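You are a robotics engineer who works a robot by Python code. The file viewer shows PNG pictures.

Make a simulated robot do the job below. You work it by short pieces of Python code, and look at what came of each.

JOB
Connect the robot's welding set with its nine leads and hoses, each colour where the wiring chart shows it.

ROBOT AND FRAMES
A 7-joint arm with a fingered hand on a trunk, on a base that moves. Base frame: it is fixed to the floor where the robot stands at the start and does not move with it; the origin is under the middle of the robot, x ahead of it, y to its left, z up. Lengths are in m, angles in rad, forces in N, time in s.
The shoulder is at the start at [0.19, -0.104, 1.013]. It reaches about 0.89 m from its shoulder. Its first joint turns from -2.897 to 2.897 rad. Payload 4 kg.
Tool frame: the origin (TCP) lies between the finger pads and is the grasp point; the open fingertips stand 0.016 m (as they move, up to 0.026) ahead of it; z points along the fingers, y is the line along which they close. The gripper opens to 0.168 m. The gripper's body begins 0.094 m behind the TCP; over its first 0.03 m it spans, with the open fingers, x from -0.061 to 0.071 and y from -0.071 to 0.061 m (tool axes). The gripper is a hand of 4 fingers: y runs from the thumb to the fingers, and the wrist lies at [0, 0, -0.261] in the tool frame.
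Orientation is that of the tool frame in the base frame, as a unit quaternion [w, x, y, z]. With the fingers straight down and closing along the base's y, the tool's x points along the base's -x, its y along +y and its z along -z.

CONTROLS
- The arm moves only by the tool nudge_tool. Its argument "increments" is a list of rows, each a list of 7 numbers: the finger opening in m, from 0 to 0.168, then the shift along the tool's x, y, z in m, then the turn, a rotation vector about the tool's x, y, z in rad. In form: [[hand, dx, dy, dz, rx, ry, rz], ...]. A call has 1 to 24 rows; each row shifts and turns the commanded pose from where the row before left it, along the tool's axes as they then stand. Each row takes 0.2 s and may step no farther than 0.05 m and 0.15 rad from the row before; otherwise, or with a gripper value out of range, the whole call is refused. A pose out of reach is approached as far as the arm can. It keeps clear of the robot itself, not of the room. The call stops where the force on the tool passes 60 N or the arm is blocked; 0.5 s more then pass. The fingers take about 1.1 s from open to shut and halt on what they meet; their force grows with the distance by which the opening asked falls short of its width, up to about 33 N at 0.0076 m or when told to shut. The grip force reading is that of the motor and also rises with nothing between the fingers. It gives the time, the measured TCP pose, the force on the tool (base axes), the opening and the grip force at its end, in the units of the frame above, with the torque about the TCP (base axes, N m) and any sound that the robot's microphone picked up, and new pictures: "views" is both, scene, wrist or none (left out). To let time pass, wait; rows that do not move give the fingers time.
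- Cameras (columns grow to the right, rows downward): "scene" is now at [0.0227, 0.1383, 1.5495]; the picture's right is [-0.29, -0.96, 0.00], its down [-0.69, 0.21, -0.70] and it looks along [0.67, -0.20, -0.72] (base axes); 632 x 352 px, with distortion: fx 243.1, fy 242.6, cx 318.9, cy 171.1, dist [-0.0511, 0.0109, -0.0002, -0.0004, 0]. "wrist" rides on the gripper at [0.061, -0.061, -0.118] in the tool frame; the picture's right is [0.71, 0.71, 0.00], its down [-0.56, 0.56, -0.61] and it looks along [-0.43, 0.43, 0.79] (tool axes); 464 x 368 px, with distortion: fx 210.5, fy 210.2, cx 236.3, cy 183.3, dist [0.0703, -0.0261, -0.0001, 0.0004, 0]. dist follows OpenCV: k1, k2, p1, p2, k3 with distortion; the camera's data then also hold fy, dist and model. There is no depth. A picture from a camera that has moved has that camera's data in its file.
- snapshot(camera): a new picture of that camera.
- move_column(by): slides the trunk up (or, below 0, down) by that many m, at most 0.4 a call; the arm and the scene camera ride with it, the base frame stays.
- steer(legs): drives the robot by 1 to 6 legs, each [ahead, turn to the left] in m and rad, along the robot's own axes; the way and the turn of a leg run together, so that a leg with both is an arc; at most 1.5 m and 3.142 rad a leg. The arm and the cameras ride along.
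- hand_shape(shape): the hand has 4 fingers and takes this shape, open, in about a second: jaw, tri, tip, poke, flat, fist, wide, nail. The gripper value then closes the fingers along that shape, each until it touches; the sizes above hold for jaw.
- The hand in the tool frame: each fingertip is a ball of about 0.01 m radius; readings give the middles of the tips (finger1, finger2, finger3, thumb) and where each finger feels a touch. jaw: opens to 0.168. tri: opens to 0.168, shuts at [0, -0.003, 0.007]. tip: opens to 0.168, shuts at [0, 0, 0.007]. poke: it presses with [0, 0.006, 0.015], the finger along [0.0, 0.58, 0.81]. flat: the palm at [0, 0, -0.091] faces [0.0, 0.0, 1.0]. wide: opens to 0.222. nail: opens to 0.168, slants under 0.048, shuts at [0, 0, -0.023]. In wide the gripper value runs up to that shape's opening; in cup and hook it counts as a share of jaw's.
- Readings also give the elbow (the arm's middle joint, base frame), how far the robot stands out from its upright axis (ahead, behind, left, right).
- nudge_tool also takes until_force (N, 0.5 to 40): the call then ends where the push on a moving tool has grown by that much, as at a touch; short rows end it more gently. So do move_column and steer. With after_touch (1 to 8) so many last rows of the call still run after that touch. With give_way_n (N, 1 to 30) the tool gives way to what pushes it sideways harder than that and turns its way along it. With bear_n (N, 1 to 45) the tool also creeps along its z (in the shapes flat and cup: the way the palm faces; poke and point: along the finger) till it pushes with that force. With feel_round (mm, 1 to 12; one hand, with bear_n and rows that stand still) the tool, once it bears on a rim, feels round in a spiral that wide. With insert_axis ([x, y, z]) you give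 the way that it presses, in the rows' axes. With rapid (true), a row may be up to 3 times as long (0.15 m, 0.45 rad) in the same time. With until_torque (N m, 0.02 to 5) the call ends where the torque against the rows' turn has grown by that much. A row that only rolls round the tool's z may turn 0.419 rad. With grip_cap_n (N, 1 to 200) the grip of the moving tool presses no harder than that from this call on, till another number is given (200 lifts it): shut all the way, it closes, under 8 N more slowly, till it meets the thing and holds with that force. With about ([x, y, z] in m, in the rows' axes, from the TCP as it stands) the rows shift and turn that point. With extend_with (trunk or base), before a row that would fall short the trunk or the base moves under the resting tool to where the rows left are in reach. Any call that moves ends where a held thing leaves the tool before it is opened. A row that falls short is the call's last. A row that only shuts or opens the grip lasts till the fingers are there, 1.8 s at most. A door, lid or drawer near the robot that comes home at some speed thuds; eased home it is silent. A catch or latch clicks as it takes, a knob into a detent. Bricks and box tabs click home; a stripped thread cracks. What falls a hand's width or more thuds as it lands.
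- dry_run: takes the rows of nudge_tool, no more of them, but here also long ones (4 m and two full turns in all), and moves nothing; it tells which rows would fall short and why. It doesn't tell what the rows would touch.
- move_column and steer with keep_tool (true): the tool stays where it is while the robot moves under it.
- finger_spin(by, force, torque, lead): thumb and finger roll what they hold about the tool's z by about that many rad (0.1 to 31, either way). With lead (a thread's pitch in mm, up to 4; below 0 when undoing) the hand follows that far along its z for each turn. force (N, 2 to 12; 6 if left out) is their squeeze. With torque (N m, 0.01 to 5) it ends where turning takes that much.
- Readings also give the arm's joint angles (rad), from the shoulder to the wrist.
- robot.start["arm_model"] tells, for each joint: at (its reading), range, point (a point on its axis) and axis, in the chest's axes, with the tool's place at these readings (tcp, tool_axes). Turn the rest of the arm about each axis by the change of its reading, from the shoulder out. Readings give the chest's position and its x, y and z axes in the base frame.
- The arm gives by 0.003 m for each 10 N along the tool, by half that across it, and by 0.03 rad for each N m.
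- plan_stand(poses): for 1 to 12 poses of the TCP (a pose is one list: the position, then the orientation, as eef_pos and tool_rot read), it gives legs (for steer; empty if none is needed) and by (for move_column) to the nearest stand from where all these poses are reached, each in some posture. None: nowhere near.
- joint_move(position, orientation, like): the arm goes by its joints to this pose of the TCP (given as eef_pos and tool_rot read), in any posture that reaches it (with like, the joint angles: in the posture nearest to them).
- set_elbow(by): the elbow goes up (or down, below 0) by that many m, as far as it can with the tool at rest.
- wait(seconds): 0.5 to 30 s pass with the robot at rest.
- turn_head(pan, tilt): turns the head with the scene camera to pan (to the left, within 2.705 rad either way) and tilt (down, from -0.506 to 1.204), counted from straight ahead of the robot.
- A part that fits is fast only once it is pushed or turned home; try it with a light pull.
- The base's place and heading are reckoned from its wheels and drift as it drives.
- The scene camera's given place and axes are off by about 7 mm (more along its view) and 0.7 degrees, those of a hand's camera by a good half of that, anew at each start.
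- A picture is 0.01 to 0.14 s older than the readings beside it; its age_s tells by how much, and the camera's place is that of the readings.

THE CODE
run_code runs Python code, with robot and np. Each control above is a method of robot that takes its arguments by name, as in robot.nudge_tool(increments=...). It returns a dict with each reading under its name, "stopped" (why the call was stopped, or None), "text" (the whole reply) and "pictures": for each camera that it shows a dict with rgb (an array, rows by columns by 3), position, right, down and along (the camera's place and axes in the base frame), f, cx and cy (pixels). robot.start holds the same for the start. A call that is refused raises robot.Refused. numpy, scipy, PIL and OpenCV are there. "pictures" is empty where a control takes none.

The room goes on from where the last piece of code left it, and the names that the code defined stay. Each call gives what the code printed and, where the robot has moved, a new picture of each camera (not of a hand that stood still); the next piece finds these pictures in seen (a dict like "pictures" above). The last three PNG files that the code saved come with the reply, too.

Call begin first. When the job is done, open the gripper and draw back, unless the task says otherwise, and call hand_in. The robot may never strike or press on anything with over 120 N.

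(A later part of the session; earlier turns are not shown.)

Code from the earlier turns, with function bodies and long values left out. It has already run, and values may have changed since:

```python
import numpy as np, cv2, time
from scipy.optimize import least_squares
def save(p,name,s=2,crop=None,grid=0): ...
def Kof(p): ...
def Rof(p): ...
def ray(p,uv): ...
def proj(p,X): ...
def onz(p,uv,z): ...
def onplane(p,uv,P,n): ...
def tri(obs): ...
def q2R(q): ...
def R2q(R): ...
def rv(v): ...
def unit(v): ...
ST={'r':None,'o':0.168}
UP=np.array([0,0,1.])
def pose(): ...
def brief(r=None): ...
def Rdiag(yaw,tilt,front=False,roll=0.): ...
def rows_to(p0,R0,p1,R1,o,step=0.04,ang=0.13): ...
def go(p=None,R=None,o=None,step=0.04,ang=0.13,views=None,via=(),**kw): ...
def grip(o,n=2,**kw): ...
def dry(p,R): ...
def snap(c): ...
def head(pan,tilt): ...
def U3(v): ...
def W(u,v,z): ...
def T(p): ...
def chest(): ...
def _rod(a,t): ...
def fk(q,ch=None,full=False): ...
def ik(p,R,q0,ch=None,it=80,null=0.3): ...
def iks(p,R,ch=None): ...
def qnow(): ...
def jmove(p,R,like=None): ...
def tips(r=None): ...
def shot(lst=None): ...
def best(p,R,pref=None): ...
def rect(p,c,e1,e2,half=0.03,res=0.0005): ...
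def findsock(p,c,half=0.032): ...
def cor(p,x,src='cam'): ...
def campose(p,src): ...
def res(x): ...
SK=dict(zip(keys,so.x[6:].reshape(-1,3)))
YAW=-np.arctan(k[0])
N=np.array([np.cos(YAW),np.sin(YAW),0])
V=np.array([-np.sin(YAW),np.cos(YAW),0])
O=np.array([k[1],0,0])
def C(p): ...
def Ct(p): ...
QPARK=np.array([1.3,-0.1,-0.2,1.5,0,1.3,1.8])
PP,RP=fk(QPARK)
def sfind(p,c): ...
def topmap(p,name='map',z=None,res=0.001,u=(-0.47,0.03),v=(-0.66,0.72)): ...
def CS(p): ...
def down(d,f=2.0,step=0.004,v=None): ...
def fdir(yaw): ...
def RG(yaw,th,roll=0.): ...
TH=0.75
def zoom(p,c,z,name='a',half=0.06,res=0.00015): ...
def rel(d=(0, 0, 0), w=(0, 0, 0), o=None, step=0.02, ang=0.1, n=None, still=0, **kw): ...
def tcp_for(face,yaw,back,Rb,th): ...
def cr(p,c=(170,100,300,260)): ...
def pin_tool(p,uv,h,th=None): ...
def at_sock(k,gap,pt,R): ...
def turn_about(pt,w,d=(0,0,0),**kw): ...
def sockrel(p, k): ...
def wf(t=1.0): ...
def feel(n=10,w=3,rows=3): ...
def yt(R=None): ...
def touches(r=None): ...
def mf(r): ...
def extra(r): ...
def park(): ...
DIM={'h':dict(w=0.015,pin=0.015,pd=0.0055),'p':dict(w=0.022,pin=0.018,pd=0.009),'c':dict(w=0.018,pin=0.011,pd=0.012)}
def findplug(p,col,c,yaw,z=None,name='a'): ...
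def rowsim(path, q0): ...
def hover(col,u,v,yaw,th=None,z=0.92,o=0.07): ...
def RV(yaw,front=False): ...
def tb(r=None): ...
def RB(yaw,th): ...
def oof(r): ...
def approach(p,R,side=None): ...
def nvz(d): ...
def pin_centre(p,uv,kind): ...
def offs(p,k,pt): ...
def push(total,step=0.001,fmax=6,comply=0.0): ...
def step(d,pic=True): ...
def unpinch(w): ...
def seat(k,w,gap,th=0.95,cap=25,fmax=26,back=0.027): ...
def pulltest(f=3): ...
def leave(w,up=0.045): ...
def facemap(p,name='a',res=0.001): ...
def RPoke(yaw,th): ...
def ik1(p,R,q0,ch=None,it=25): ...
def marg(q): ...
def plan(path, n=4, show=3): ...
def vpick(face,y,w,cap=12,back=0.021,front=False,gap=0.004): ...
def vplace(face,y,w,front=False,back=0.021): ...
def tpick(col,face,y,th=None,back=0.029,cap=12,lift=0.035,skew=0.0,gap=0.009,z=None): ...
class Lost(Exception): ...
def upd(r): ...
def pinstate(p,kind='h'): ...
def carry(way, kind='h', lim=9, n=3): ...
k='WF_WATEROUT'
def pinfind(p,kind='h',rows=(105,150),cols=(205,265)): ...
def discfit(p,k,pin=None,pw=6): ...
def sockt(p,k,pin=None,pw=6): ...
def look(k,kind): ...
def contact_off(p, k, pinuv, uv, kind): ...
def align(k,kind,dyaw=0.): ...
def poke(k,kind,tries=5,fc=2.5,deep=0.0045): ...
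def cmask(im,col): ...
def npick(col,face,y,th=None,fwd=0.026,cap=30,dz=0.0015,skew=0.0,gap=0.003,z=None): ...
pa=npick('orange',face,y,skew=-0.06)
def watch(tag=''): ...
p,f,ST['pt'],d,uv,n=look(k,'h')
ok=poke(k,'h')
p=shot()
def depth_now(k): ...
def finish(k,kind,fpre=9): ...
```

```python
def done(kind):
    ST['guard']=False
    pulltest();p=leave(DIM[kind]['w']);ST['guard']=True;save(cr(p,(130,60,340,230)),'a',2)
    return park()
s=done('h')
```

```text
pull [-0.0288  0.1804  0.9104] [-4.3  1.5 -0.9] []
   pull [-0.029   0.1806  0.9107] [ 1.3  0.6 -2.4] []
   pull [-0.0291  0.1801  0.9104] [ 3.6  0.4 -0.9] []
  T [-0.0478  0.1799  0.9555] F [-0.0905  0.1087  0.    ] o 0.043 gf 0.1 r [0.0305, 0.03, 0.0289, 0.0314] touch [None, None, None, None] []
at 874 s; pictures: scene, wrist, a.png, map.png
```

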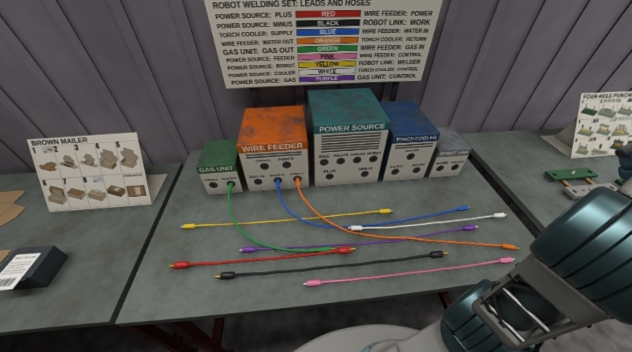

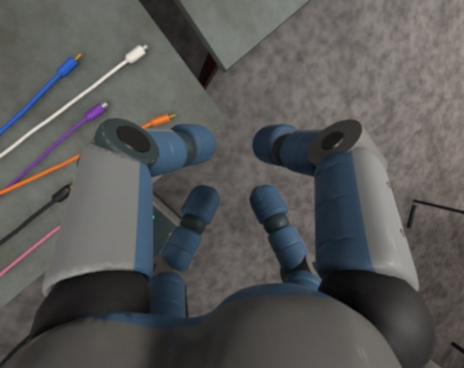

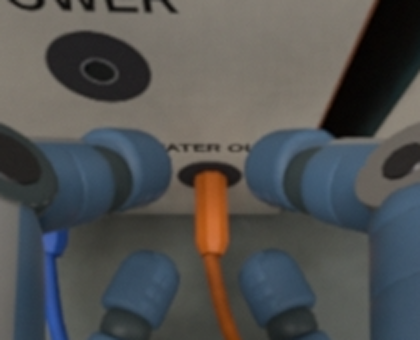

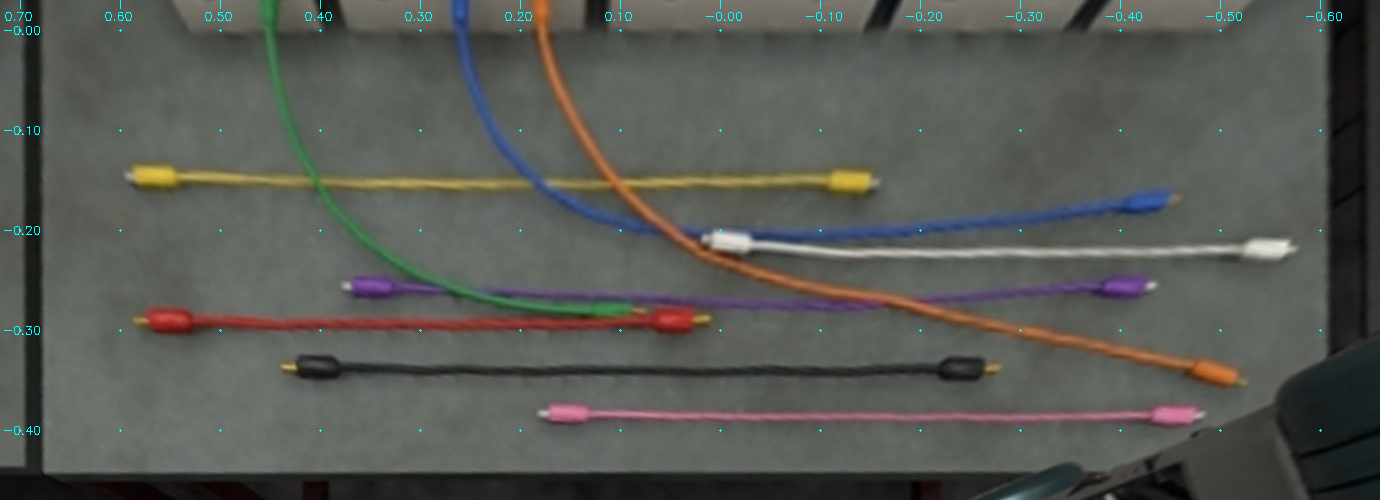

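```python
a=head(2.5,0.9);b=head(1.2,1.0)
save(np.hstack([a['rgb'],b['rgb']]),'a',1.2);head(0,0.75)
print(T(chest()[0]),ST['r']['robot x, y, heading'],YAW)
```

```text
[-0.6957  0.0199  1.0909] [0.2852, -0.0445, 0.115] 0.09105789312655015
at 880 s; pictures: scene, wrist, a.png
```

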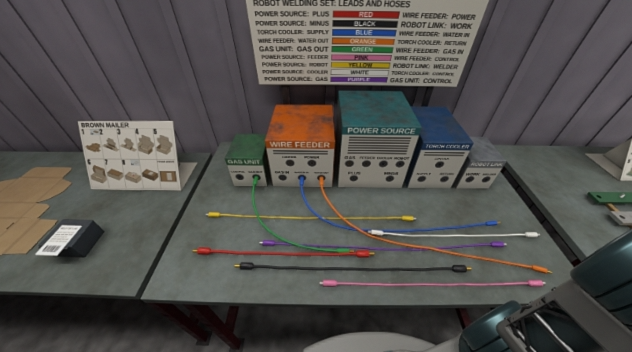

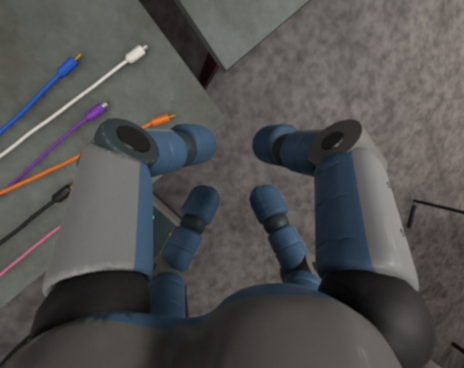

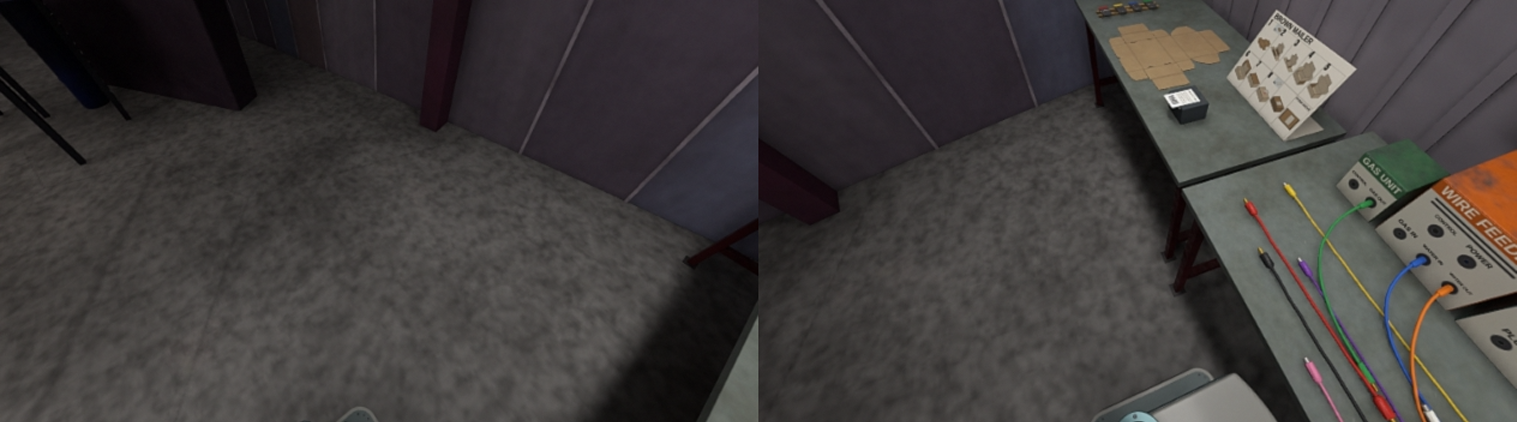

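```python
print(T(onz(CS(b),(350,243),0.0)),T(onz(CS(b),(343,214),0.0)))
_ch=chest;c0=chest()
for dv in (0.24,0.30,0.36):
    chest=lambda:(c0[0]+V*dv,c0[1])
    print('dv',dv)
    for nm,path in [('green',[(W(-0.27,0.11,0.88),RG(-1.45,TH)),(W(-0.2,0.2,0.93),RG(-0.7,TH)),(W(-0.04,0.33,0.92),RG(0,TH))]),
                    ('green2',[(W(-0.24,0.09,0.88),RG(-1.1,TH)),(W(-0.2,0.2,0.93),RG(-0.7,TH)),(W(-0.04,0.33,0.92),RG(0,TH))]),
                    ('red',[(W(-0.3,0.05,0.88),RG(-1.57,TH)),(W(-0.2,0.05,0.95),RG(-0.7,TH)),(W(-0.04,0.055,0.92),RG(0,TH))]),
                    ('redL',[(W(-0.3,0.37,0.88),RG(1.6,TH)),(W(-0.2,0.3,0.98),RG(0.7,TH)),(W(-0.04,0.215,1.0),RG(0,TH))]),
                    ('purL',[(W(-0.257,0.35,0.88),RG(1.57,TH)),(W(-0.2,0.45,0.95),RG(0.7,TH)),(W(-0.04,0.5,0.92),RG(0,TH))])]:
        o=plan(path,n=2,show=0);print('  ',nm,(round(o[0][0],2),np.round(o[0][1],2)) if o else None)
chest=_ch
```

```text
[-0.3781  0.6077  0.    ] [-0.3407  0.8062  0.    ]
dv 0.24
   green (np.float64(-0.25), array([-1.6 ,  1.88,  0.69,  1.84,  0.71,  0.22,  3.26]))
   green2 (np.float64(0.1), array([-1.4 ,  1.88,  0.55,  2.06,  0.42, -0.11,  2.91]))
   red (np.float64(-0.26), array([-1.2 ,  1.69,  0.58,  2.06,  0.66,  0.09,  3.26]))
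   redL (np.float64(0.41), array([ 1.6 , -1.7 ,  0.64,  1.97, -0.8 ,  0.32,  1.23]))
   purL (np.float64(0.25), array([ 1.2 , -1.2 ,  0.56,  2.14, -0.79,  0.3 ,  1.12]))
dv 0.3
   green (np.float64(-0.11), array([-1.6 ,  2.03,  0.75,  1.71,  0.65,  0.2 ,  3.11]))
   green2 (np.float64(0.27), array([-1.2 ,  1.89,  0.55,  2.05,  0.3 , -0.15,  2.73]))
   red (np.float64(-0.13), array([-1.  ,  1.66,  0.58,  2.04,  0.58,  0.01,  3.13]))
   redL (np.float64(0.38), array([-0.8 ,  1.82,  0.6 ,  2.04, -0.77,  1.03,  0.34]))
   purL (np.float64(0.21), array([ 1.2 , -1.01,  0.55,  2.16, -0.82,  0.41,  0.97]))
dv 0.36
   green (np.float64(0.04), array([-1.6 ,  2.17,  0.84,  1.52,  0.58,  0.22,  2.97]))
   green2 (np.float64(0.33), array([-1.2 ,  2.03,  0.66,  1.84,  0.2 , -0.08,  2.59]))
   red (np.float64(-0.04), array([-0.6 ,  1.41,  0.52,  2.15,  0.51, -0.09,  3.04]))
   redL (np.float64(0.42), array([-0.4 ,  1.51,  0.54,  2.15, -0.66,  1.06,  0.16]))
   purL (np.float64(0.26), array([ 1.4 , -1.07,  0.64,  1.99, -0.88,  0.56,  0.96]))
at 880 s; pictures: none, as the robot has not moved
```

```python
SKT={k:T(v) for k,v in SK.items()}
PARKC=(c0[1].T@(PP-c0[0]),c0[1].T@RP)
def setframe(o,yaw):
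    global O,YAW,N,V,SK
    O=np.array([o[0],o[1],0.]);YAW=yaw;N=np.array([np.cos(YAW),np.sin(YAW),0]);V=np.array([-np.sin(YAW),np.cos(YAW),0])
    SK={k:W(*t) for k,t in SKT.items()}
USED={'WF_WATERIN','GU_GASOUT','WF_WATEROUT'}
def register(pics):
    for it in range(3):
        ob=[]
        for p in pics:
            pc=CS(p)
            for k,c in SK.items():
                if k in USED: continue
                try: f=sfind(pc,c)
                except Exception: f=None
                if f is not None: ob.append((pc,k,f))
        def res(x):
            n=np.array([np.cos(x[2]),np.sin(x[2]),0]);v=np.array([-n[1],n[0],0])
            return np.concatenate([proj(pc,np.array([x[0],x[1],0])+n*SKT[k][0]+v*SKT[k][1]+UP*SKT[k][2])-uv for pc,k,uv in ob])
        so=least_squares(res,[O[0],O[1],YAW],loss='cauchy',f_scale=0.3,x_scale=0.01);setframe(so.x[:2],so.x[2])
        print('reg',len(ob),so.x,round(float(np.median(abs(so.fun))),2))
    global PP,RP
    c=chest();PP=c[0]+c[1]@PARKC[0];PP[2]=1.246;RP=c[1]@PARKC[1]
    print('base',T(c[0]),'heading',ST['r']['robot x, y, heading'][2]-YAW)
r=upd(robot.steer(legs=[[-0.12,0],[0,-0.85],[-0.435,0],[0,0.826]]));print(r['robot x, y, heading'],r['stopped'],T(chest()[0]))
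s=head(-0.2,0.55)
im=s['rgb'].copy()
for k,c in SK.items(): cv2.circle(im,tuple(np.round(proj(CS(s),c)).astype(int)),0,(255,0,255),-1)
save(im,'a',4,crop=(200,110,500,250))
```

```text
[-0.1657, 0.2453, 0.094] None [-1.1217  0.3443  1.0899]
at 889 s; pictures: scene, wrist, a.png
```

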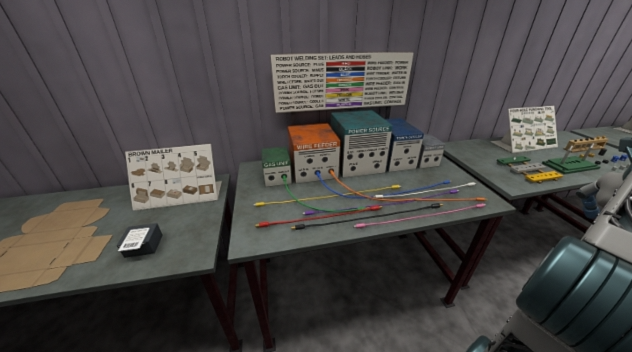

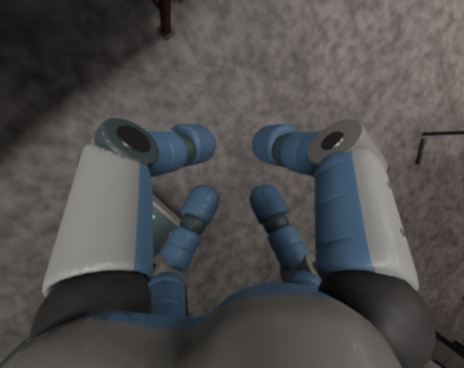

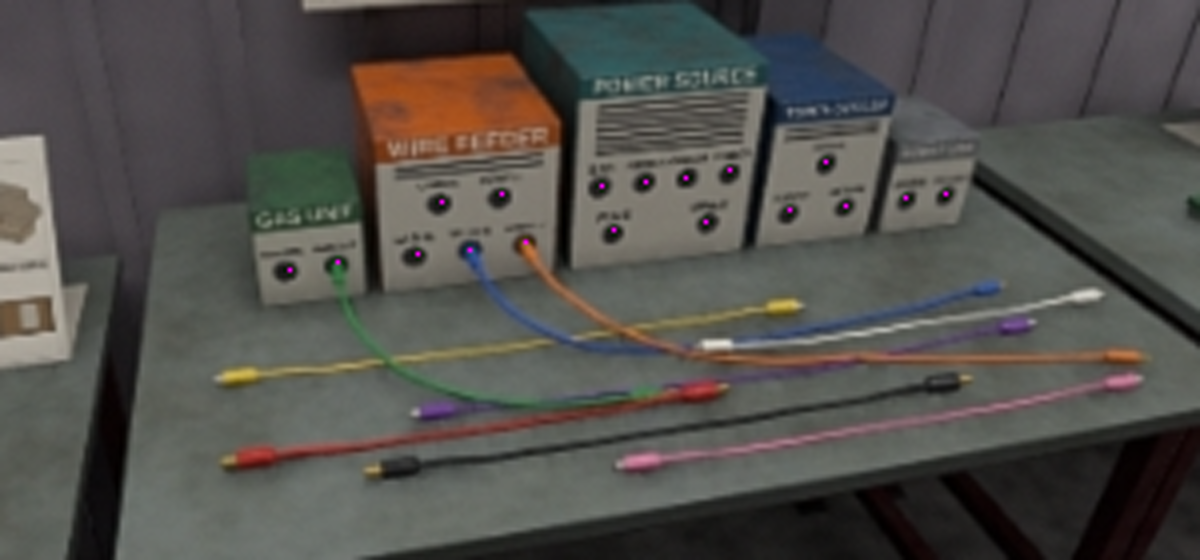

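```python
r=upd(robot.steer(legs=[[0.30,0]]));register([head(-0.3,0.65)])
d=-0.702-T(chest()[0])[0]
r=upd(robot.steer(legs=[[float(d),0]]));print(r['stopped']);register([head(-0.3,0.65),head(-0.55,0.8),head(0,0.7)])
def park():
    p,R=pose()
    if p[2]<1.12: go(p+UP*(1.13-p[2])-N*max(0,T(p)[0]+0.16))
    jmove(PP,RP,QPARK)
    s=head(-0.12-0.8*(T(chest()[0])[1]-0.02),0.75); topmap(CS(s)); return s
s=head(-0.37,0.75);topmap(CS(s));
```

```text
reg 15 [0.9802 0.0062 0.0936] 0.05
reg 15 [0.9802 0.0062 0.0936] 0.06
reg 15 [0.9802 0.0062 0.0936] 0.06
base [-0.8157  0.34    1.0893] heading -0.006596145991020749
None
reg 45 [0.9817 0.0074 0.0943] 0.06
reg 45 [0.9817 0.0074 0.0943] 0.06
reg 45 [0.9817 0.0074 0.0943] 0.06
base [-0.6989  0.341   1.0889] heading -0.003319060636521501
at 898 s; pictures: scene, wrist, map.png
```

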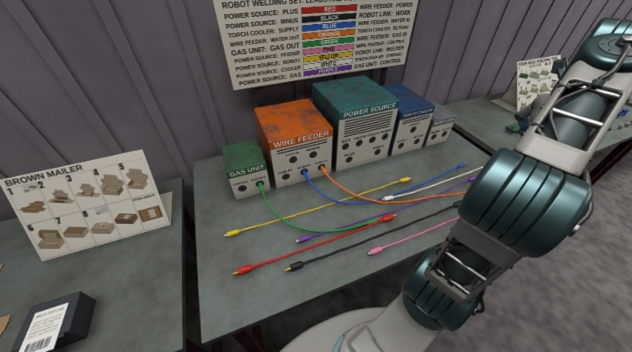

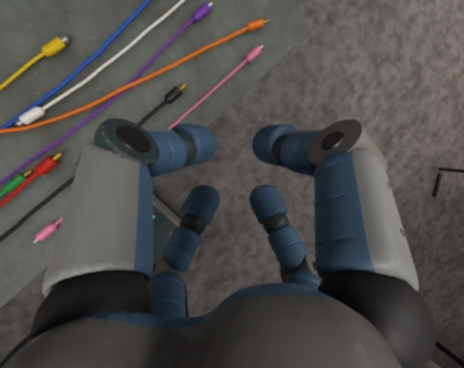

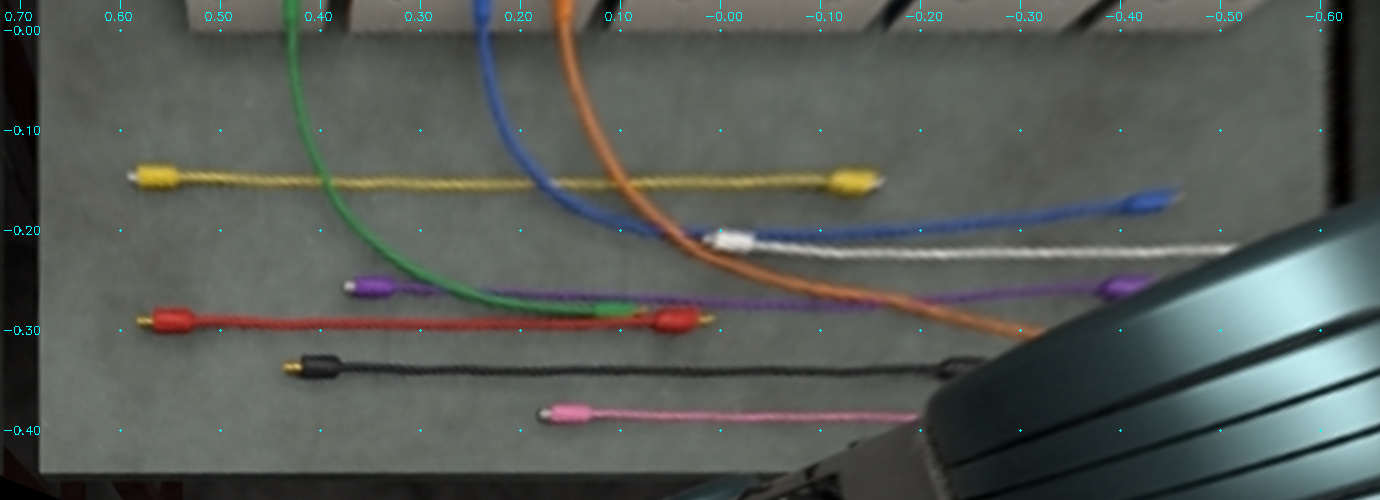

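```python
yaw=-1.57;c=W(-0.29,0.045,0)
o=plan([(c+UP*1.05,RV(yaw)),(c+UP*0.87,RV(yaw)),(W(-0.28,0.11,0.87),RV(-1.57)),(W(-0.23,0.1,0.87),RV(-1.0))])
r=jmove(c+UP*1.05,RV(yaw),o[0][1]);print(qnow())
r=go(c+UP*0.925,RV(yaw),o=0.07);p=shot();face,y=findplug(p,'red',c,yaw)
vpick(face,y,0.022,back=0.02,gap=0.003)
r=rel(-N*0.028-V*0.01);r=rel(-UP*0.018,step=0.008,until_force=4);r=down(0.02,2.5,0.002);tb()
r=grip(0.046,2,grip_cap_n=200);r=rel(UP*0.045)
c=W(-0.28,0.11,0)
r=go(c+UP*0.92,RV(-1.57),o=0.07);p=shot();face,y=findplug(p,'green',c,-1.57,name='b')
```

```text
plan 0.64 [ 1.6  -1.25  0.21  1.58  0.    1.35  0.43] [ 1.6  -1.43  0.6   1.66  0.    0.88  0.04]
  plan 0.59 [-0.4   1.47  0.34  1.4   0.    1.4  -0.29] [-0.4   1.27  0.52  1.79  0.    0.83 -0.66]
  plan 0.54 [-0.6   1.67  0.48  1.19  0.    1.47 -0.29] [-0.6   1.48  0.63  1.61  0.    0.9  -0.67]
[ 1.532 -1.176  0.166  1.637  0.005  1.34   0.419]
plug [-0.2917  0.0277  0.861 ] yaw -1.559 len 0.0463 w 0.0219
  T [-0.2907  0.0483  0.8729] F [0.3269 0.2704 2.1   ] o 0.042 gf 0.0 r [0.0307, 0.0302, 0.0297, 0.031] touch [None, None, None, None] [] stopped in row 7: the force on the tool changed by as much a
  T [-0.2902  0.0479  0.8733] F [ 0.5785 -0.9989  2.83  ] o 0.0291 gf 11.8 r [0.0238, 0.026, 0.0229, 0.0221] touch [[0.0186, -0.0029, 0.0077], [-0.0054, 0.0212, 0.0082], [-0.0174, 0.0047, 0.0069], [0.0035, -0.0168, 0.0073]] [] 
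  T [-0.2917  0.0471  0.8989] F [-0.6256 -0.2422  0.2   ] o 0.0243 gf 11.3 r [0.0101, 0.0208, 0.0182, 0.0116] touch [None, [-0.0049, 0.0215, 0.0165], [-0.019, 0.0049, 0.0162], None] [] stopped in row 4: the held thing left the tool; the commande
Traceback (most recent call last):
  File "code92", line 5, in <module>
    vpick(face,y,0.022,back=0.02,gap=0.003)
    ~~~~~^^^^^^^^^^^^^^^^^^^^^^^^^^^^^^^^^^
  File "code63", line 7, in vpick
    r=rel(UP*0.03,step=0.008);tb()
  File "code21", line 11, in rel
    return upd(robot.nudge_tool(increments=rows,**kw))
  File "code74", line 5, in upd
    if r.get('stopped') and 'left the tool' in r['stopped'] and ST.get('guard',True): tb(r); raise Lost(r['stopped'])
                                                                                             ^^^^^^^^^^^^^^^^^^^^^^^^
Lost: stopped in row 4: the held thing left the tool; the commanded pose is now the measured one
at 909 s; pictures: scene, wrist, a.png
```

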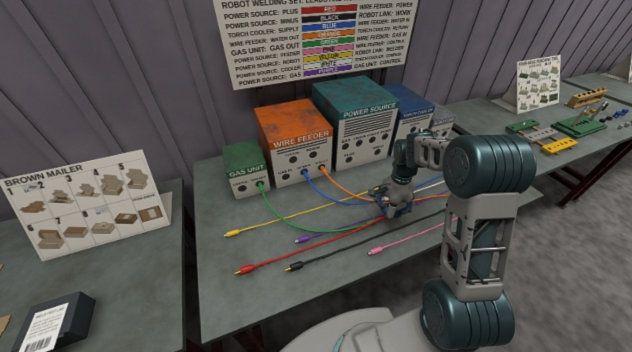

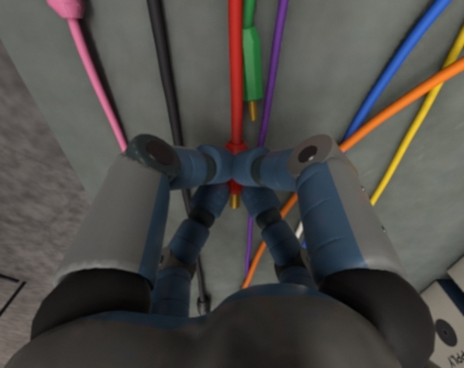

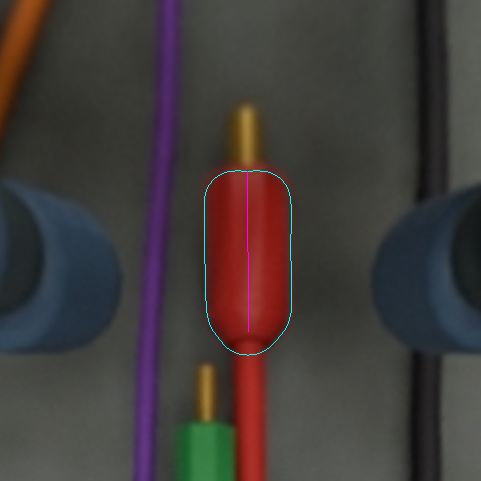

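```python
ST['guard']=False
r=rel(-UP*0.012-N*0.012,step=0.005);tb();r=rel(-N*0.017-V*0.008,step=0.005);r=down(0.02,2.5,0.002);tb()
r=grip(0.046,2,grip_cap_n=200);r=rel(UP*0.045);ST['guard']=True
c=W(-0.28,0.11,0)
r=go(c+UP*0.92,RV(-1.57),o=0.07);p=shot();face,y=findplug(p,'green',c,-1.57)
```

```text
T [-0.3051  0.048   0.8871] F [ 0.2892 -0.1278 -0.2   ] o 0.0243 gf 12.0 r [0.0097, 0.0208, 0.0182, 0.0116] touch [None, [-0.0045, 0.0206, 0.0167], [-0.0193, 0.0048, 0.0157], None] [] 
  T [-0.3202  0.0395  0.8814] F [-0.3942  1.1422  0.1   ] o 0.0243 gf 12.3 r [0.0097, 0.0217, 0.0185, 0.0116] touch [None, [-0.0049, 0.0213, 0.0164], [-0.018, 0.0049, 0.0162], None] [] stopped in row 4: the force on the tool changed by as much a
plug [-0.2844  0.0859  0.8575] yaw -1.495 len 0.0462 w 0.016
at 919 s; pictures: scene, wrist, a.png
```

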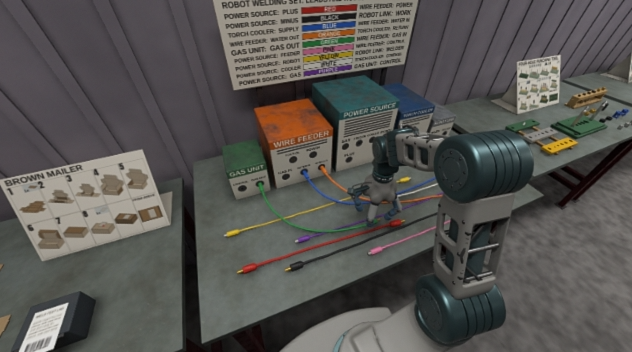

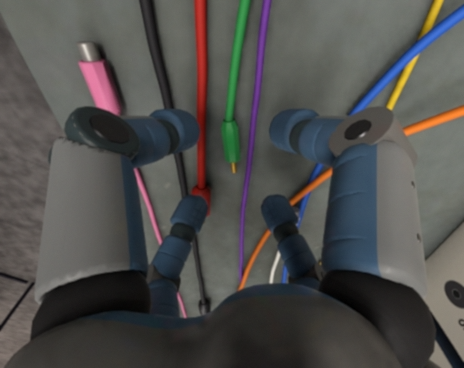

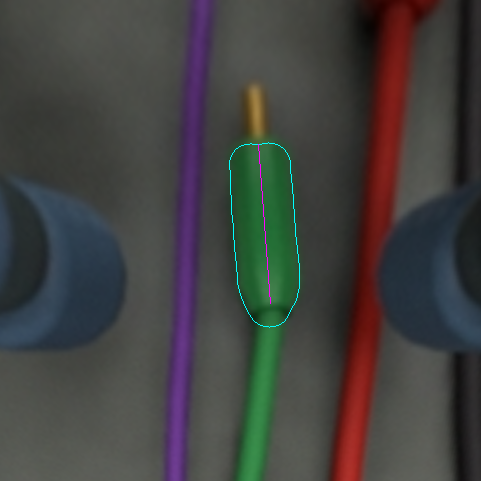

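```python
vpick(face,y,0.015,gap=0.002,cap=16,back=0.02)
r=go(W(-0.238,0.085,0.90),RV(-1.05),step=0.015,ang=0.05);tb()
r=go(W(-0.238,0.085,0.885),step=0.01,until_force=4);r=down(0.024,2.5,0.002);tb()
r=grip(0.034,2,grip_cap_n=200);r=rel(UP*0.05,o=0.06);p=shot();face,y=findplug(p,'green',W(-0.238,0.085,0),-1.1)
k='WF_GASIN'
o=plan([(face*[1,1,0]+UP*0.95,RG(y,TH)),(face*[1,1,0]+UP*0.88,RG(y,TH)),(W(-0.17,0.2,0.90),RG(-0.6,TH)),(W(-0.04,0.33,0.92),RG(0,TH)),(W(-0.03,0.33,0.91),RG(0,0.95))])
```

```text
T [-0.2833  0.1064  0.8722] F [0.2556 0.5785 0.7   ] o 0.0299 gf 0.1 r [0.0242, 0.024, 0.0234, 0.0244] touch [None, None, None, None] [] stopped in row 7: the force on the tool changed by as much a
  T [-0.2832  0.107   0.8731] F [0.4035 0.6549 2.88  ] o 0.0156 gf 7.3 r [0.0172, 0.0158, 0.0155, 0.0146] touch [[0.0142, -0.0041, 0.0129], [-0.0048, 0.0139, 0.0138], [-0.0133, 0.0054, 0.0139], [0.0048, -0.0129, 0.0146]] [] 
  T [-0.2848  0.1064  0.9016] F [-0.1897  0.1184 -0.8   ] o 0.0153 gf 15.9 r [0.0172, 0.0158, 0.0155, 0.0146] touch [[0.0164, -0.0045, 0.0158], [-0.0054, 0.0166, 0.0155], [-0.0148, 0.0047, 0.0167], [0.0051, -0.0144, 0.0159]] [] 
  T [-0.2371  0.0851  0.8988] F [ 0.6592 -0.4641 -0.3   ] o 0.0154 gf 16.0 r [0.0172, 0.0158, 0.0155, 0.0146] touch [[0.0159, -0.0053, 0.0159], [-0.0044, 0.0155, 0.0162], [-0.0154, 0.0053, 0.0161], [0.0054, -0.014, 0.0157]] [] 
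  T [-0.2369  0.0847  0.8742] F [ 0.2045 -1.0238  0.4   ] o 0.0156 gf 15.8 r [0.0172, 0.0158, 0.0155, 0.0146] touch [[0.0168, -0.0054, 0.0156], [-0.005, 0.0164, 0.0159], [-0.0155, 0.0051, 0.0166], [0.0044, -0.0136, 0.0159]] [] stopped in row 8: the force on the tool changed by as much a
plug [-0.2489  0.0656  0.8575] yaw -1.482 len 0.045 w 0.0158
  plan 0.04 [-1.6   2.1   0.77  1.35  0.67  0.43  2.86] [-1.6   2.08  0.83  1.56 -0.39 -0.13  2.01]
  plan 0.01 [-1.4   1.94  0.66  1.55  0.62  0.35  2.89] [-1.4   1.91  0.74  1.74 -0.42 -0.2   1.95]
  plan -0.02 [-1.2   1.77  0.56  1.73  0.59  0.28  2.93] [-1.2   1.74  0.66  1.9  -0.45 -0.27  1.89]
at 934 s; pictures: scene, wrist, a.png
```

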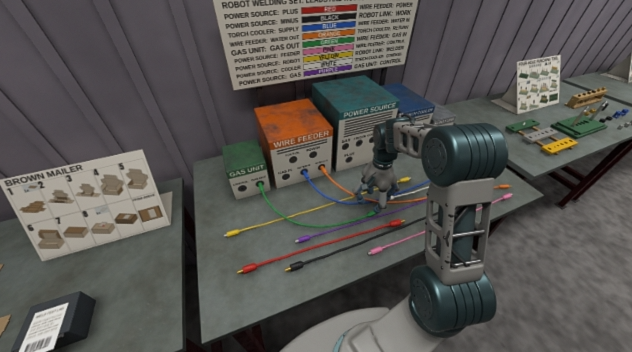

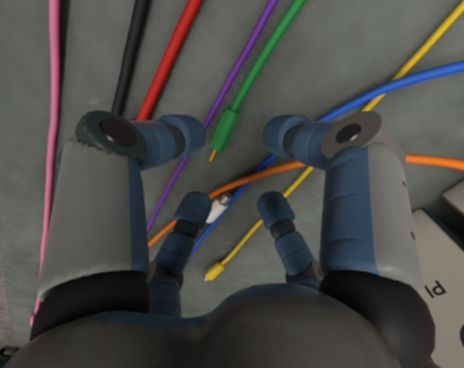

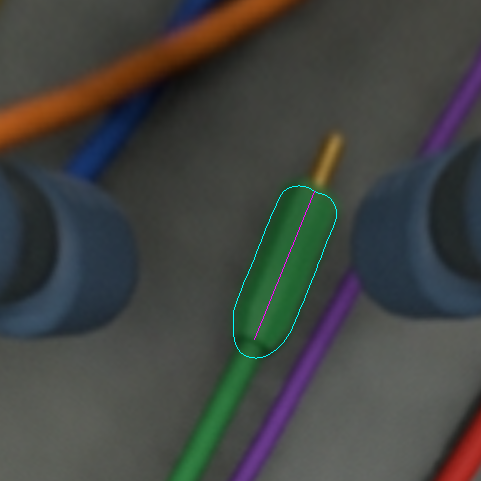

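```python
def spread(face,y,w,back=0.022,o2=0.07):
    g=face-fdir(y)*back;g[2]=0
    go(g+UP*0.895,RV(y),o=oof((w/2+0.0077+0.002)*2**.5));go(g+UP*0.882,step=0.008,until_force=4)
    down(0.018,3,0.002);tb();rel(-UP*0.0005)
    for o in np.linspace(ST['o'],o2,5)[1:]: grip(float(o),1)
    tb();rel(UP*0.05)
spread(face,y,0.015)
p=shot();face,y=findplug(p,'green',face-fdir(y)*0.02,y)
```

```text
T [-0.2511  0.0877  0.8724] F [-0.043   0.6068  2.3   ] o 0.0311 gf 0.0 r [0.0243, 0.0236, 0.0239, 0.0241] touch [None, None, None, None] [] stopped in row 7: the force on the tool changed by as much a
  T [-0.2507  0.0887  0.8723] F [0.8481 0.6832 2.55  ] o 0.0707 gf 0.2 r [0.0443, 0.0438, 0.0458, 0.0463] touch [None, None, None, None] [] 
plug [-0.2488  0.0636  0.8575] yaw -1.483 len 0.0458 w 0.0155
at 943 s; pictures: scene, wrist, a.png
```

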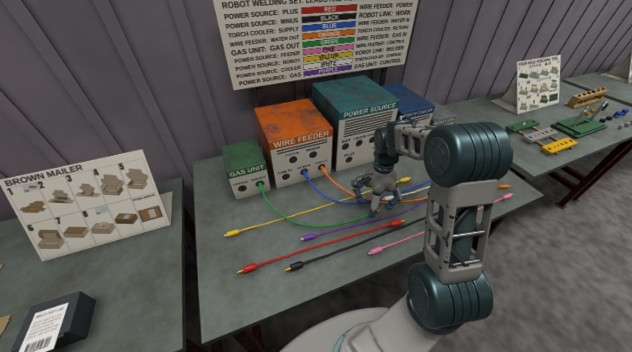

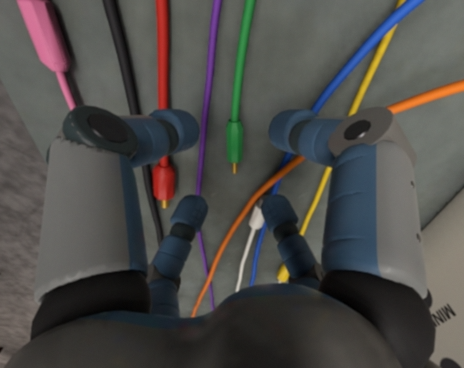

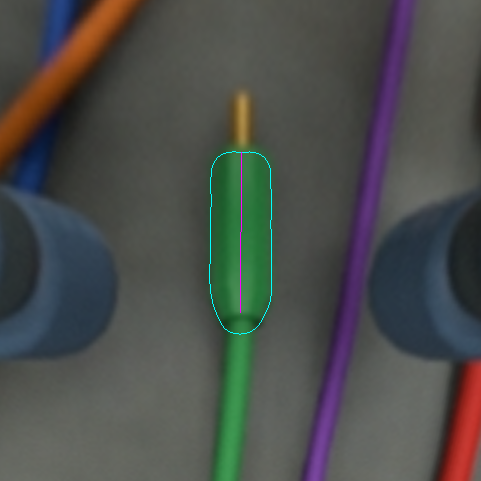

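```python
r=rel(UP*0.10)
g=face*[1,1,0]-fdir(y)*0.03
o=plan([(g+UP*1.02,RG(y+0.08,TH)),(g+UP*0.88,RG(y+0.08,TH))])
r=jmove(g+UP*1.03,RG(y+0.08,TH),o[0][1]);print(qnow())
print(dry(g+UP*0.877,RG(y+0.08,TH)))
```

```text
plan 0.14 [ 1.   -1.5   0.1   2.2   1.1   0.76 -2.86] [ 1.   -1.45  0.47  2.34  0.81  0.43 -2.39]
  plan 0.09 [ 0.8  -1.27 -0.01  2.34  1.08  0.74 -2.85] [ 0.8  -1.22  0.41  2.47  0.78  0.36 -2.36]
  plan 0.09 [ 1.2  -1.7   0.22  2.05  1.14  0.78 -2.91] [ 1.2  -1.66  0.54  2.19  0.83  0.49 -2.45]
[ 0.934 -1.431  0.047  2.224  1.131  0.777 -2.904]
every row is in reach
fingertips at the last pose, as now bent (base frame): [[0.7, 0.042, 0.894], [0.688, 0.086, 0.851], [0.748, 0.102, 0.851], [0.76, 0.059, 0.895]]
at 948 s; pictures: scene, wrist
```

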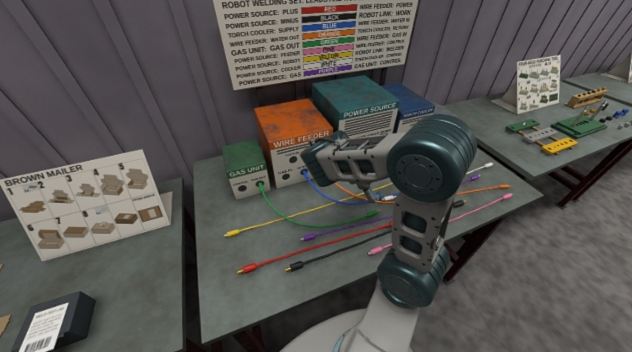

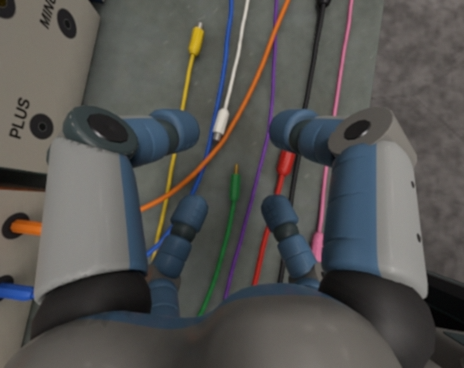

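```python
path=[(g+UP*1.03,RG(y+0.08,TH)),(g+UP*0.88,RG(y+0.08,TH)),(W(-0.17,0.2,0.90),RG(-0.6,TH)),(W(-0.04,0.33,0.92),RG(0,TH))]
o=plan(path)
r=go(g+UP*1.10)
r=jmove(g+UP*1.10,RG(y+0.08,TH),o[0][1]);print(qnow())
r=go(g+UP*0.96,o=0.04);print(qnow(),dry(g+UP*0.877,RG(y+0.08,TH))[:200])
```

```text
plan 0.02 [-1.6   2.07  0.55  1.43  0.69  0.53  2.74] [-1.6   2.04  0.78  1.43 -0.3   0.22  2.09]
  plan -0.0 [-1.4   1.91  0.43  1.61  0.64  0.47  2.77] [-1.4   1.87  0.68  1.62 -0.32  0.14  2.04]
  plan -0.03 [-1.2   1.73  0.32  1.79  0.6   0.42  2.79] [-1.2   1.69  0.58  1.8  -0.33  0.07  2.01]
  off by [-0.0009  0.0007 -0.0449] 0.003
[-1.449  1.934  0.424  1.375  0.756  0.667  2.588]
[-1.552  2.04   0.618  1.581  0.613  0.356  2.873] every row is in reach
fingertips at the last pose, as now bent (base frame): [[0.711, 0.057, 0.884], [0.704, 0.08, 0.862], [0.736, 0.088, 0.862], [0.745, 0.064, 0.885]]
at 956 s; pictures: scene, wrist
```

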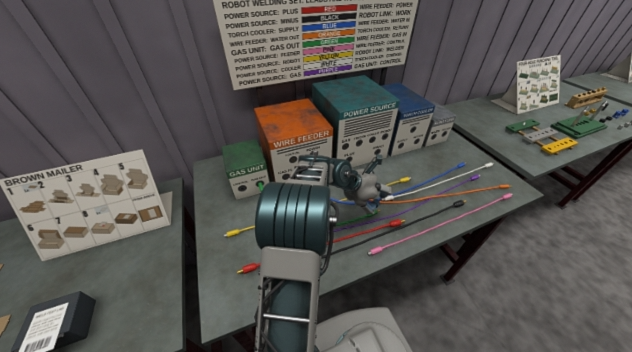

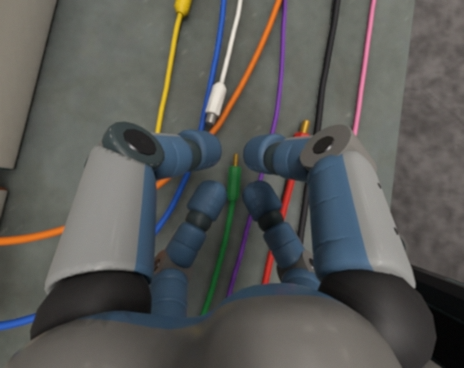

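```python
pa=npick('green',face,y,skew=0.07);print(qnow())
def nailok():
    rr=[np.hypot(*x[:2]) for x in ST['r']['fingertips'][1:3]];t=touches()
    return t[1] is not None and t[2] is not None
r=grip(0.0,1,grip_cap_n=16);watch()
r=rel(UP*0.012,step=0.004);p=watch()
pt=pin_centre(p,pinfind(p)[0],'h');print(T(O+RG(0,TH)@pt))
R=RG(0,TH)
p=carry([(W(-0.235,0.19,0.905),RG(-0.85,TH)),(W(-0.17,0.30,0.915),RG(-0.25,TH)),(at_sock(k,0.02,pt,R),R)],lim=7)
save(np.hstack([cr(pa),cr(p)]),'a',3.5)
```

```text
plug [-0.2482  0.068   0.8575] yaw -1.491 len 0.0425 w 0.0153
  T [-0.2517  0.0931  0.8773] F [-0.1897  0.1184  1.1   ] o 0.0297 gf 0.1 r [0.0249, 0.0244, 0.0241, 0.0247] touch [None, None, [-0.0248, 0.0057, 0.0185], None] [] stopped in row 10: the force on the tool changed by as much 
  T [-0.2525  0.0941  0.8781] F [-0.0105  0.1014  0.41  ] o 0.0092 gf 30.4 r [0.0085, 0.017, 0.0131, 0.0083] touch [None, [-0.0049, 0.0165, 0.0142], [-0.0117, 0.0043, 0.0127], None] [] 
[-1.567  2.053  0.801  1.588  0.588  0.202  2.991]
    [-0.2523  0.0928  0.8781] pin [246.5 126.3] r [0.017, 0.0128] [[-0.005, 0.0167, 0.0133], [-0.0125, 0.0039, 0.013]] 16.2
    [-0.2508  0.0943  0.8911] pin [246.2 126. ] r [0.017, 0.0139] [[-0.0047, 0.0153, 0.0139], [-0.0123, 0.0032, 0.0136]] 16.2
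[ 0.0449 -0.0099 -0.0206]
   at [-0.2429  0.1409  0.8969] -1.14 pin [246.2 125.7] r [0.017, 0.0139] [-0.  -0.4 -0.3] q7 2.859
   at [-0.2352  0.1914  0.9043] -0.85 pin [246.3 125.5] r [0.017, 0.0139] [-0.2 -0.1 -0.1] q7 2.644
   at [-0.2028  0.2458  0.9103] -0.55 pin [246.4 125.4] r [0.017, 0.0139] [ 0.1 -0.  -0.4] q7 2.354
   at [-0.1702  0.299   0.9157] -0.25 pin [246.1 125.3] r [0.017, 0.0139] [ 0.  -0.  -0.2] q7 2.098
   at [-0.066   0.3393  0.9253] -0.0 pin [245.7 125.2] r [0.017, 0.0139] [-0.2 -0.1  0. ] q7 2.016
at 989 s; pictures: scene, wrist, a.png
```

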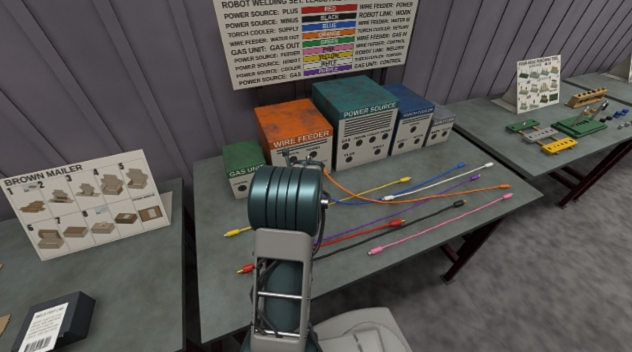

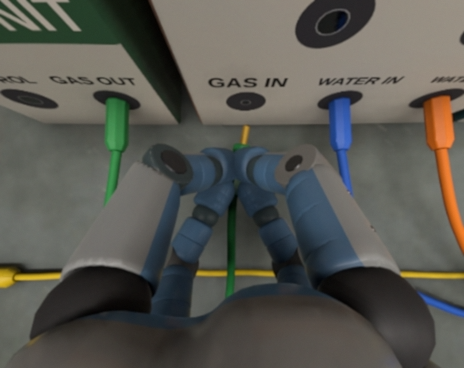

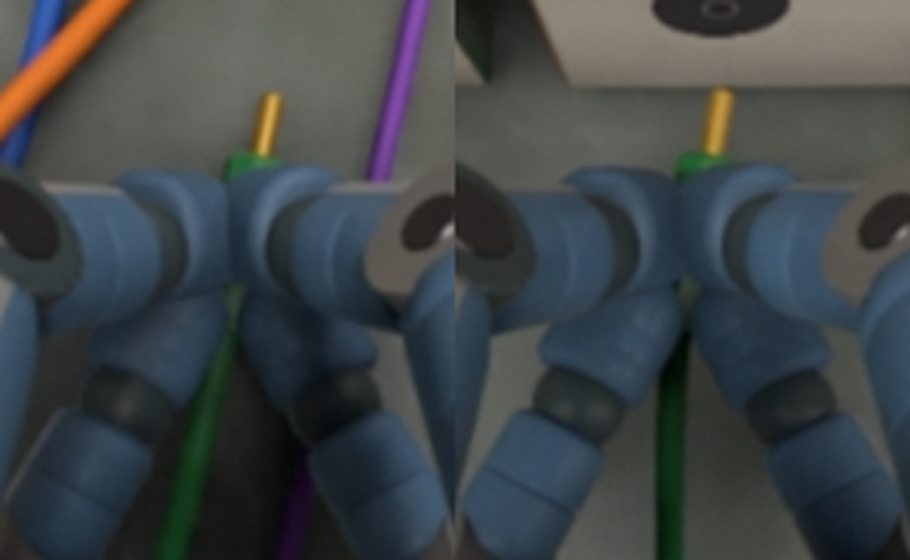

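```python
def plugyaw(p,f):
    a=pin_tool(p,f[0],ST['h'],ST['th']);b=pin_tool(p,f[0]+[-f[1]*15,15],ST['h'],ST['th']);d=nvz(p['Rt']@(a-b));return np.arctan2(d[1],d[0])
def square(k,kind):
    p,f,pt,d,uv,n=look(k,kind);a=plugyaw(p,f);print(' plug yaw',round(a,3))
    if abs(a)>0.02: turn_about(pt,-UP*a,ang=0.04)
def enter(k,kind,tries=6):
    square(k,kind);align(k,kind);p,f,ST['pt'],d,uv,n=look(k,kind);print(' ',nvz(d),'yaw',round(plugyaw(p,f),3))
    ok=poke(k,kind,tries)
    if not ok: save(shot(),'a',6,crop=(180,100,290,210),grid=10)
    return ok
if enter(k,'h'): finish(k,'h')
```

```text
plug yaw -0.172
 far [ 0.0201 -0.0008  0.0003] 347 [245.6 125. ]
 near [ 0.0043 -0.0009  0.0004] 354 [245.5 124.8] [ 0.0728 -0.3986 -0.25  ]
  [ 0.0024 -0.0002  0.0006] yaw 0.012
  try 0 moved 0.006 F [-5.3  0.2  0.1] depth 0.0006 off [ 0.16 -1.76] pin-hole [ 0.43 -1.69] 344
  try 1 moved 0.007 F [-4.4 -0.1  0. ] depth 0.0056 off [-0.4  -0.32] pin-hole [-0.38 -1.05] 317
    [-0.0399  0.3291  0.9246] [-4.6  0.5 -0.4] o 0.0093 16.1 [] 
    [-0.0371  0.3294  0.9245] [-3.8  0.3  0. ] o 0.0093 16.1 [] 
    [-0.0355  0.3303  0.9235] [-3.9  0.5  0. ] o 0.0093 16.3 [] 
    [-0.0351  0.3304  0.9236] [-6.9  0.3  0.7] o 0.0093 15.9 [] 
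    [-0.0324  0.3296  0.9247] [-4.9 -0.4  1. ] o 0.0094 15.8 [] 
    [-0.0291  0.3303  0.9283] [-2.2 -0.1  2.8] o 0.001 0.1 [] 
    [-0.0288  0.3308  0.9271] [-2.2 -0.2  6.3] o 0.0001 16.2 [] 
    [-0.0272  0.3312  0.9283] [-1.6  1.3  3.3] o 0.0001 15.8 [] 
    [-0.0252  0.3318  0.9283] [-1.2  0.8  3.6] o 0.0001 16.0 [] 
 depth 0.0221
  T [-0.0252  0.3319  0.9283] F [-1.3398  0.2774  2.67  ] o 0.0001 gf 15.8 r [0.0114, 0.0067, 0.0115, 0.0085] touch [None, None, None, None] [] 
adj [ 0.0032  0.0006 -0.0054] 225
  T [-0.0318  0.3289  0.9095] F [-0.0073  0.2418  0.08  ] o 0.0405 gf 0.1 r [0.0289, 0.0295, 0.0294, 0.0287] touch [None, None, None, None] [] 
  T [-0.0308  0.3277  0.9114] F [-0.0281  0.2337  0.25  ] o 0.0118 gf 17.3 r [0.0135, 0.0167, 0.0163, 0.0144] touch [[0.0077, -0.0006, 0.0074], [-0.002, 0.0118, 0.0043], [-0.0097, 0.0018, 0.0052], [-0.0007, -0.0079, 0.0091]] [] 
    [-0.0303  0.3275  0.9112] [-1.1  0.1  2.9] o 0.0124 24.7 [] 
    [-0.0305  0.3283  0.9099] [-4.1 -0.1  2. ] o 0.0125 25.0 [] 
    [-0.0286  0.3294  0.9106] [-7.   0.   2.6] o 0.0127 24.2 [] 
    [-0.0289  0.3284  0.9103] [-9.4  0.5  2.6] o 0.0133 24.6 [] 
    [-0.028   0.3288  0.9104] [-11.9   0.3   3.2] o 0.013 24.5 [] 
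    [-0.0249  0.3293  0.9101] [-9.9  0.5  2.1] o 0.0129 24.9 ['heard: snap'] 
    [-0.0245  0.3293  0.9103] [-9.8  0.5  1.7] o 0.0129 24.9 [] 
  T [-0.0245  0.3293  0.9103] F [-9.8069  0.4958  1.48  ] o 0.0129 gf 24.9 r [0.0136, 0.0158, 0.0163, 0.0133] touch [[0.0071, -0.0015, 0.008], [-0.0026, 0.0117, 0.0043], [-0.0097, 0.0017, 0.005], [-0.0007, -0.0077, 0.0078]] []
at 1046 s; pictures: scene, wrist, a.png
```

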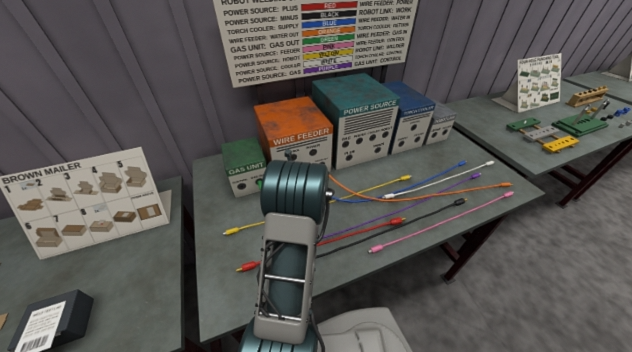

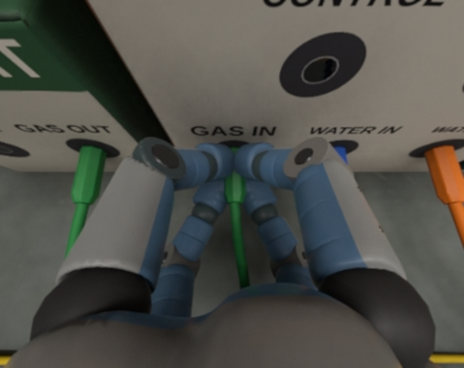

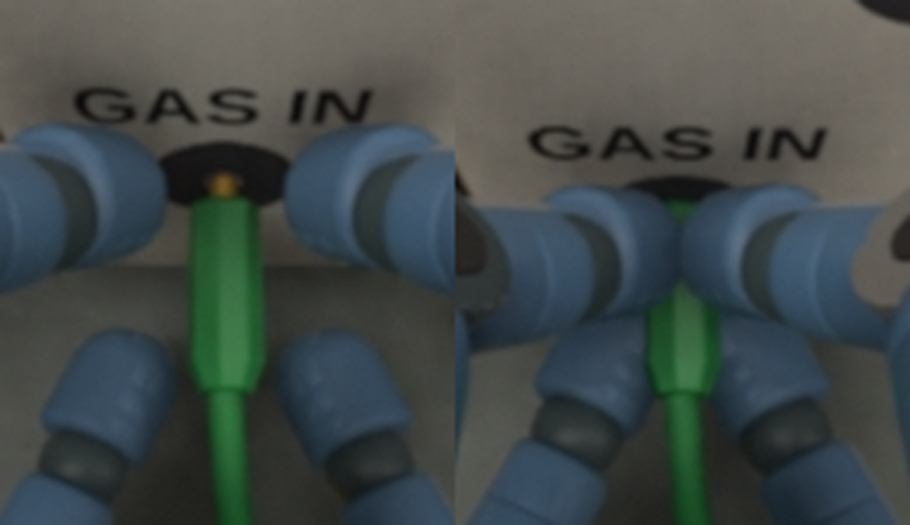

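```python
def finish(k,kind,fpre=8):
    D=DIM[kind];d0=depth_now(k);ST['guard']=False;snapd=False;dep=d0
    for i in range(8):
        if dep>D['pin']-0.0055: break
        r=push(0.0015,step=0.0015,fmax=fpre,comply=1.0);snapd=bool(extra(r));t=touches()
        if t[1] is None or t[2] is None or r['stopped']: print(' slipped');break
        dep=depth_now(k)
        if snapd or (mf(r)-ST['F0'])[0]<-fpre: break
    print(' depth',round(dep,4))
    if dep<0.005 and not snapd: print('too shallow');ST['guard']=True;return False
    unpinch(D['w'])
    gap=float(np.clip(D['pin']-dep,0.002,0.009))
    pa,pb=seat(k,D['w'],gap)
    ST['guard']=True
    save(np.hstack([cr(pa,(170,90,300,240)),cr(pb,(170,90,300,240))]),'a',3)
    return True
r=push(0.002,step=0.002,fmax=20,comply=1.0)
USED.add(k);s=done('h')
```

```text
[-0.0235  0.3287  0.912 ] [-12.7   1.4   2.6] o 0.013 24.7 [] 
   pull [-0.0239  0.3288  0.9121] [-4.  -0.   0.6] []
   pull [-0.0234  0.3281  0.912 ] [ 1.8 -0.9 -1.6] []
   pull [-0.0235  0.3281  0.912 ] [ 2.4 -0.2 -0.5] []
   pull [-0.0237  0.3281  0.9123] [ 4.8 -0.2 -1.5] []
  T [-0.0443  0.3285  0.9554] F [ 0.5543  0.5502 -0.1   ] o 0.0419 gf 0.0 r [0.0304, 0.0293, 0.0312, 0.0309] touch [None, None, None, None] [] 
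  off by [0.0018 0.0045 0.0001] 0.003
at 1066 s; pictures: scene, wrist, a.png, map.png
```

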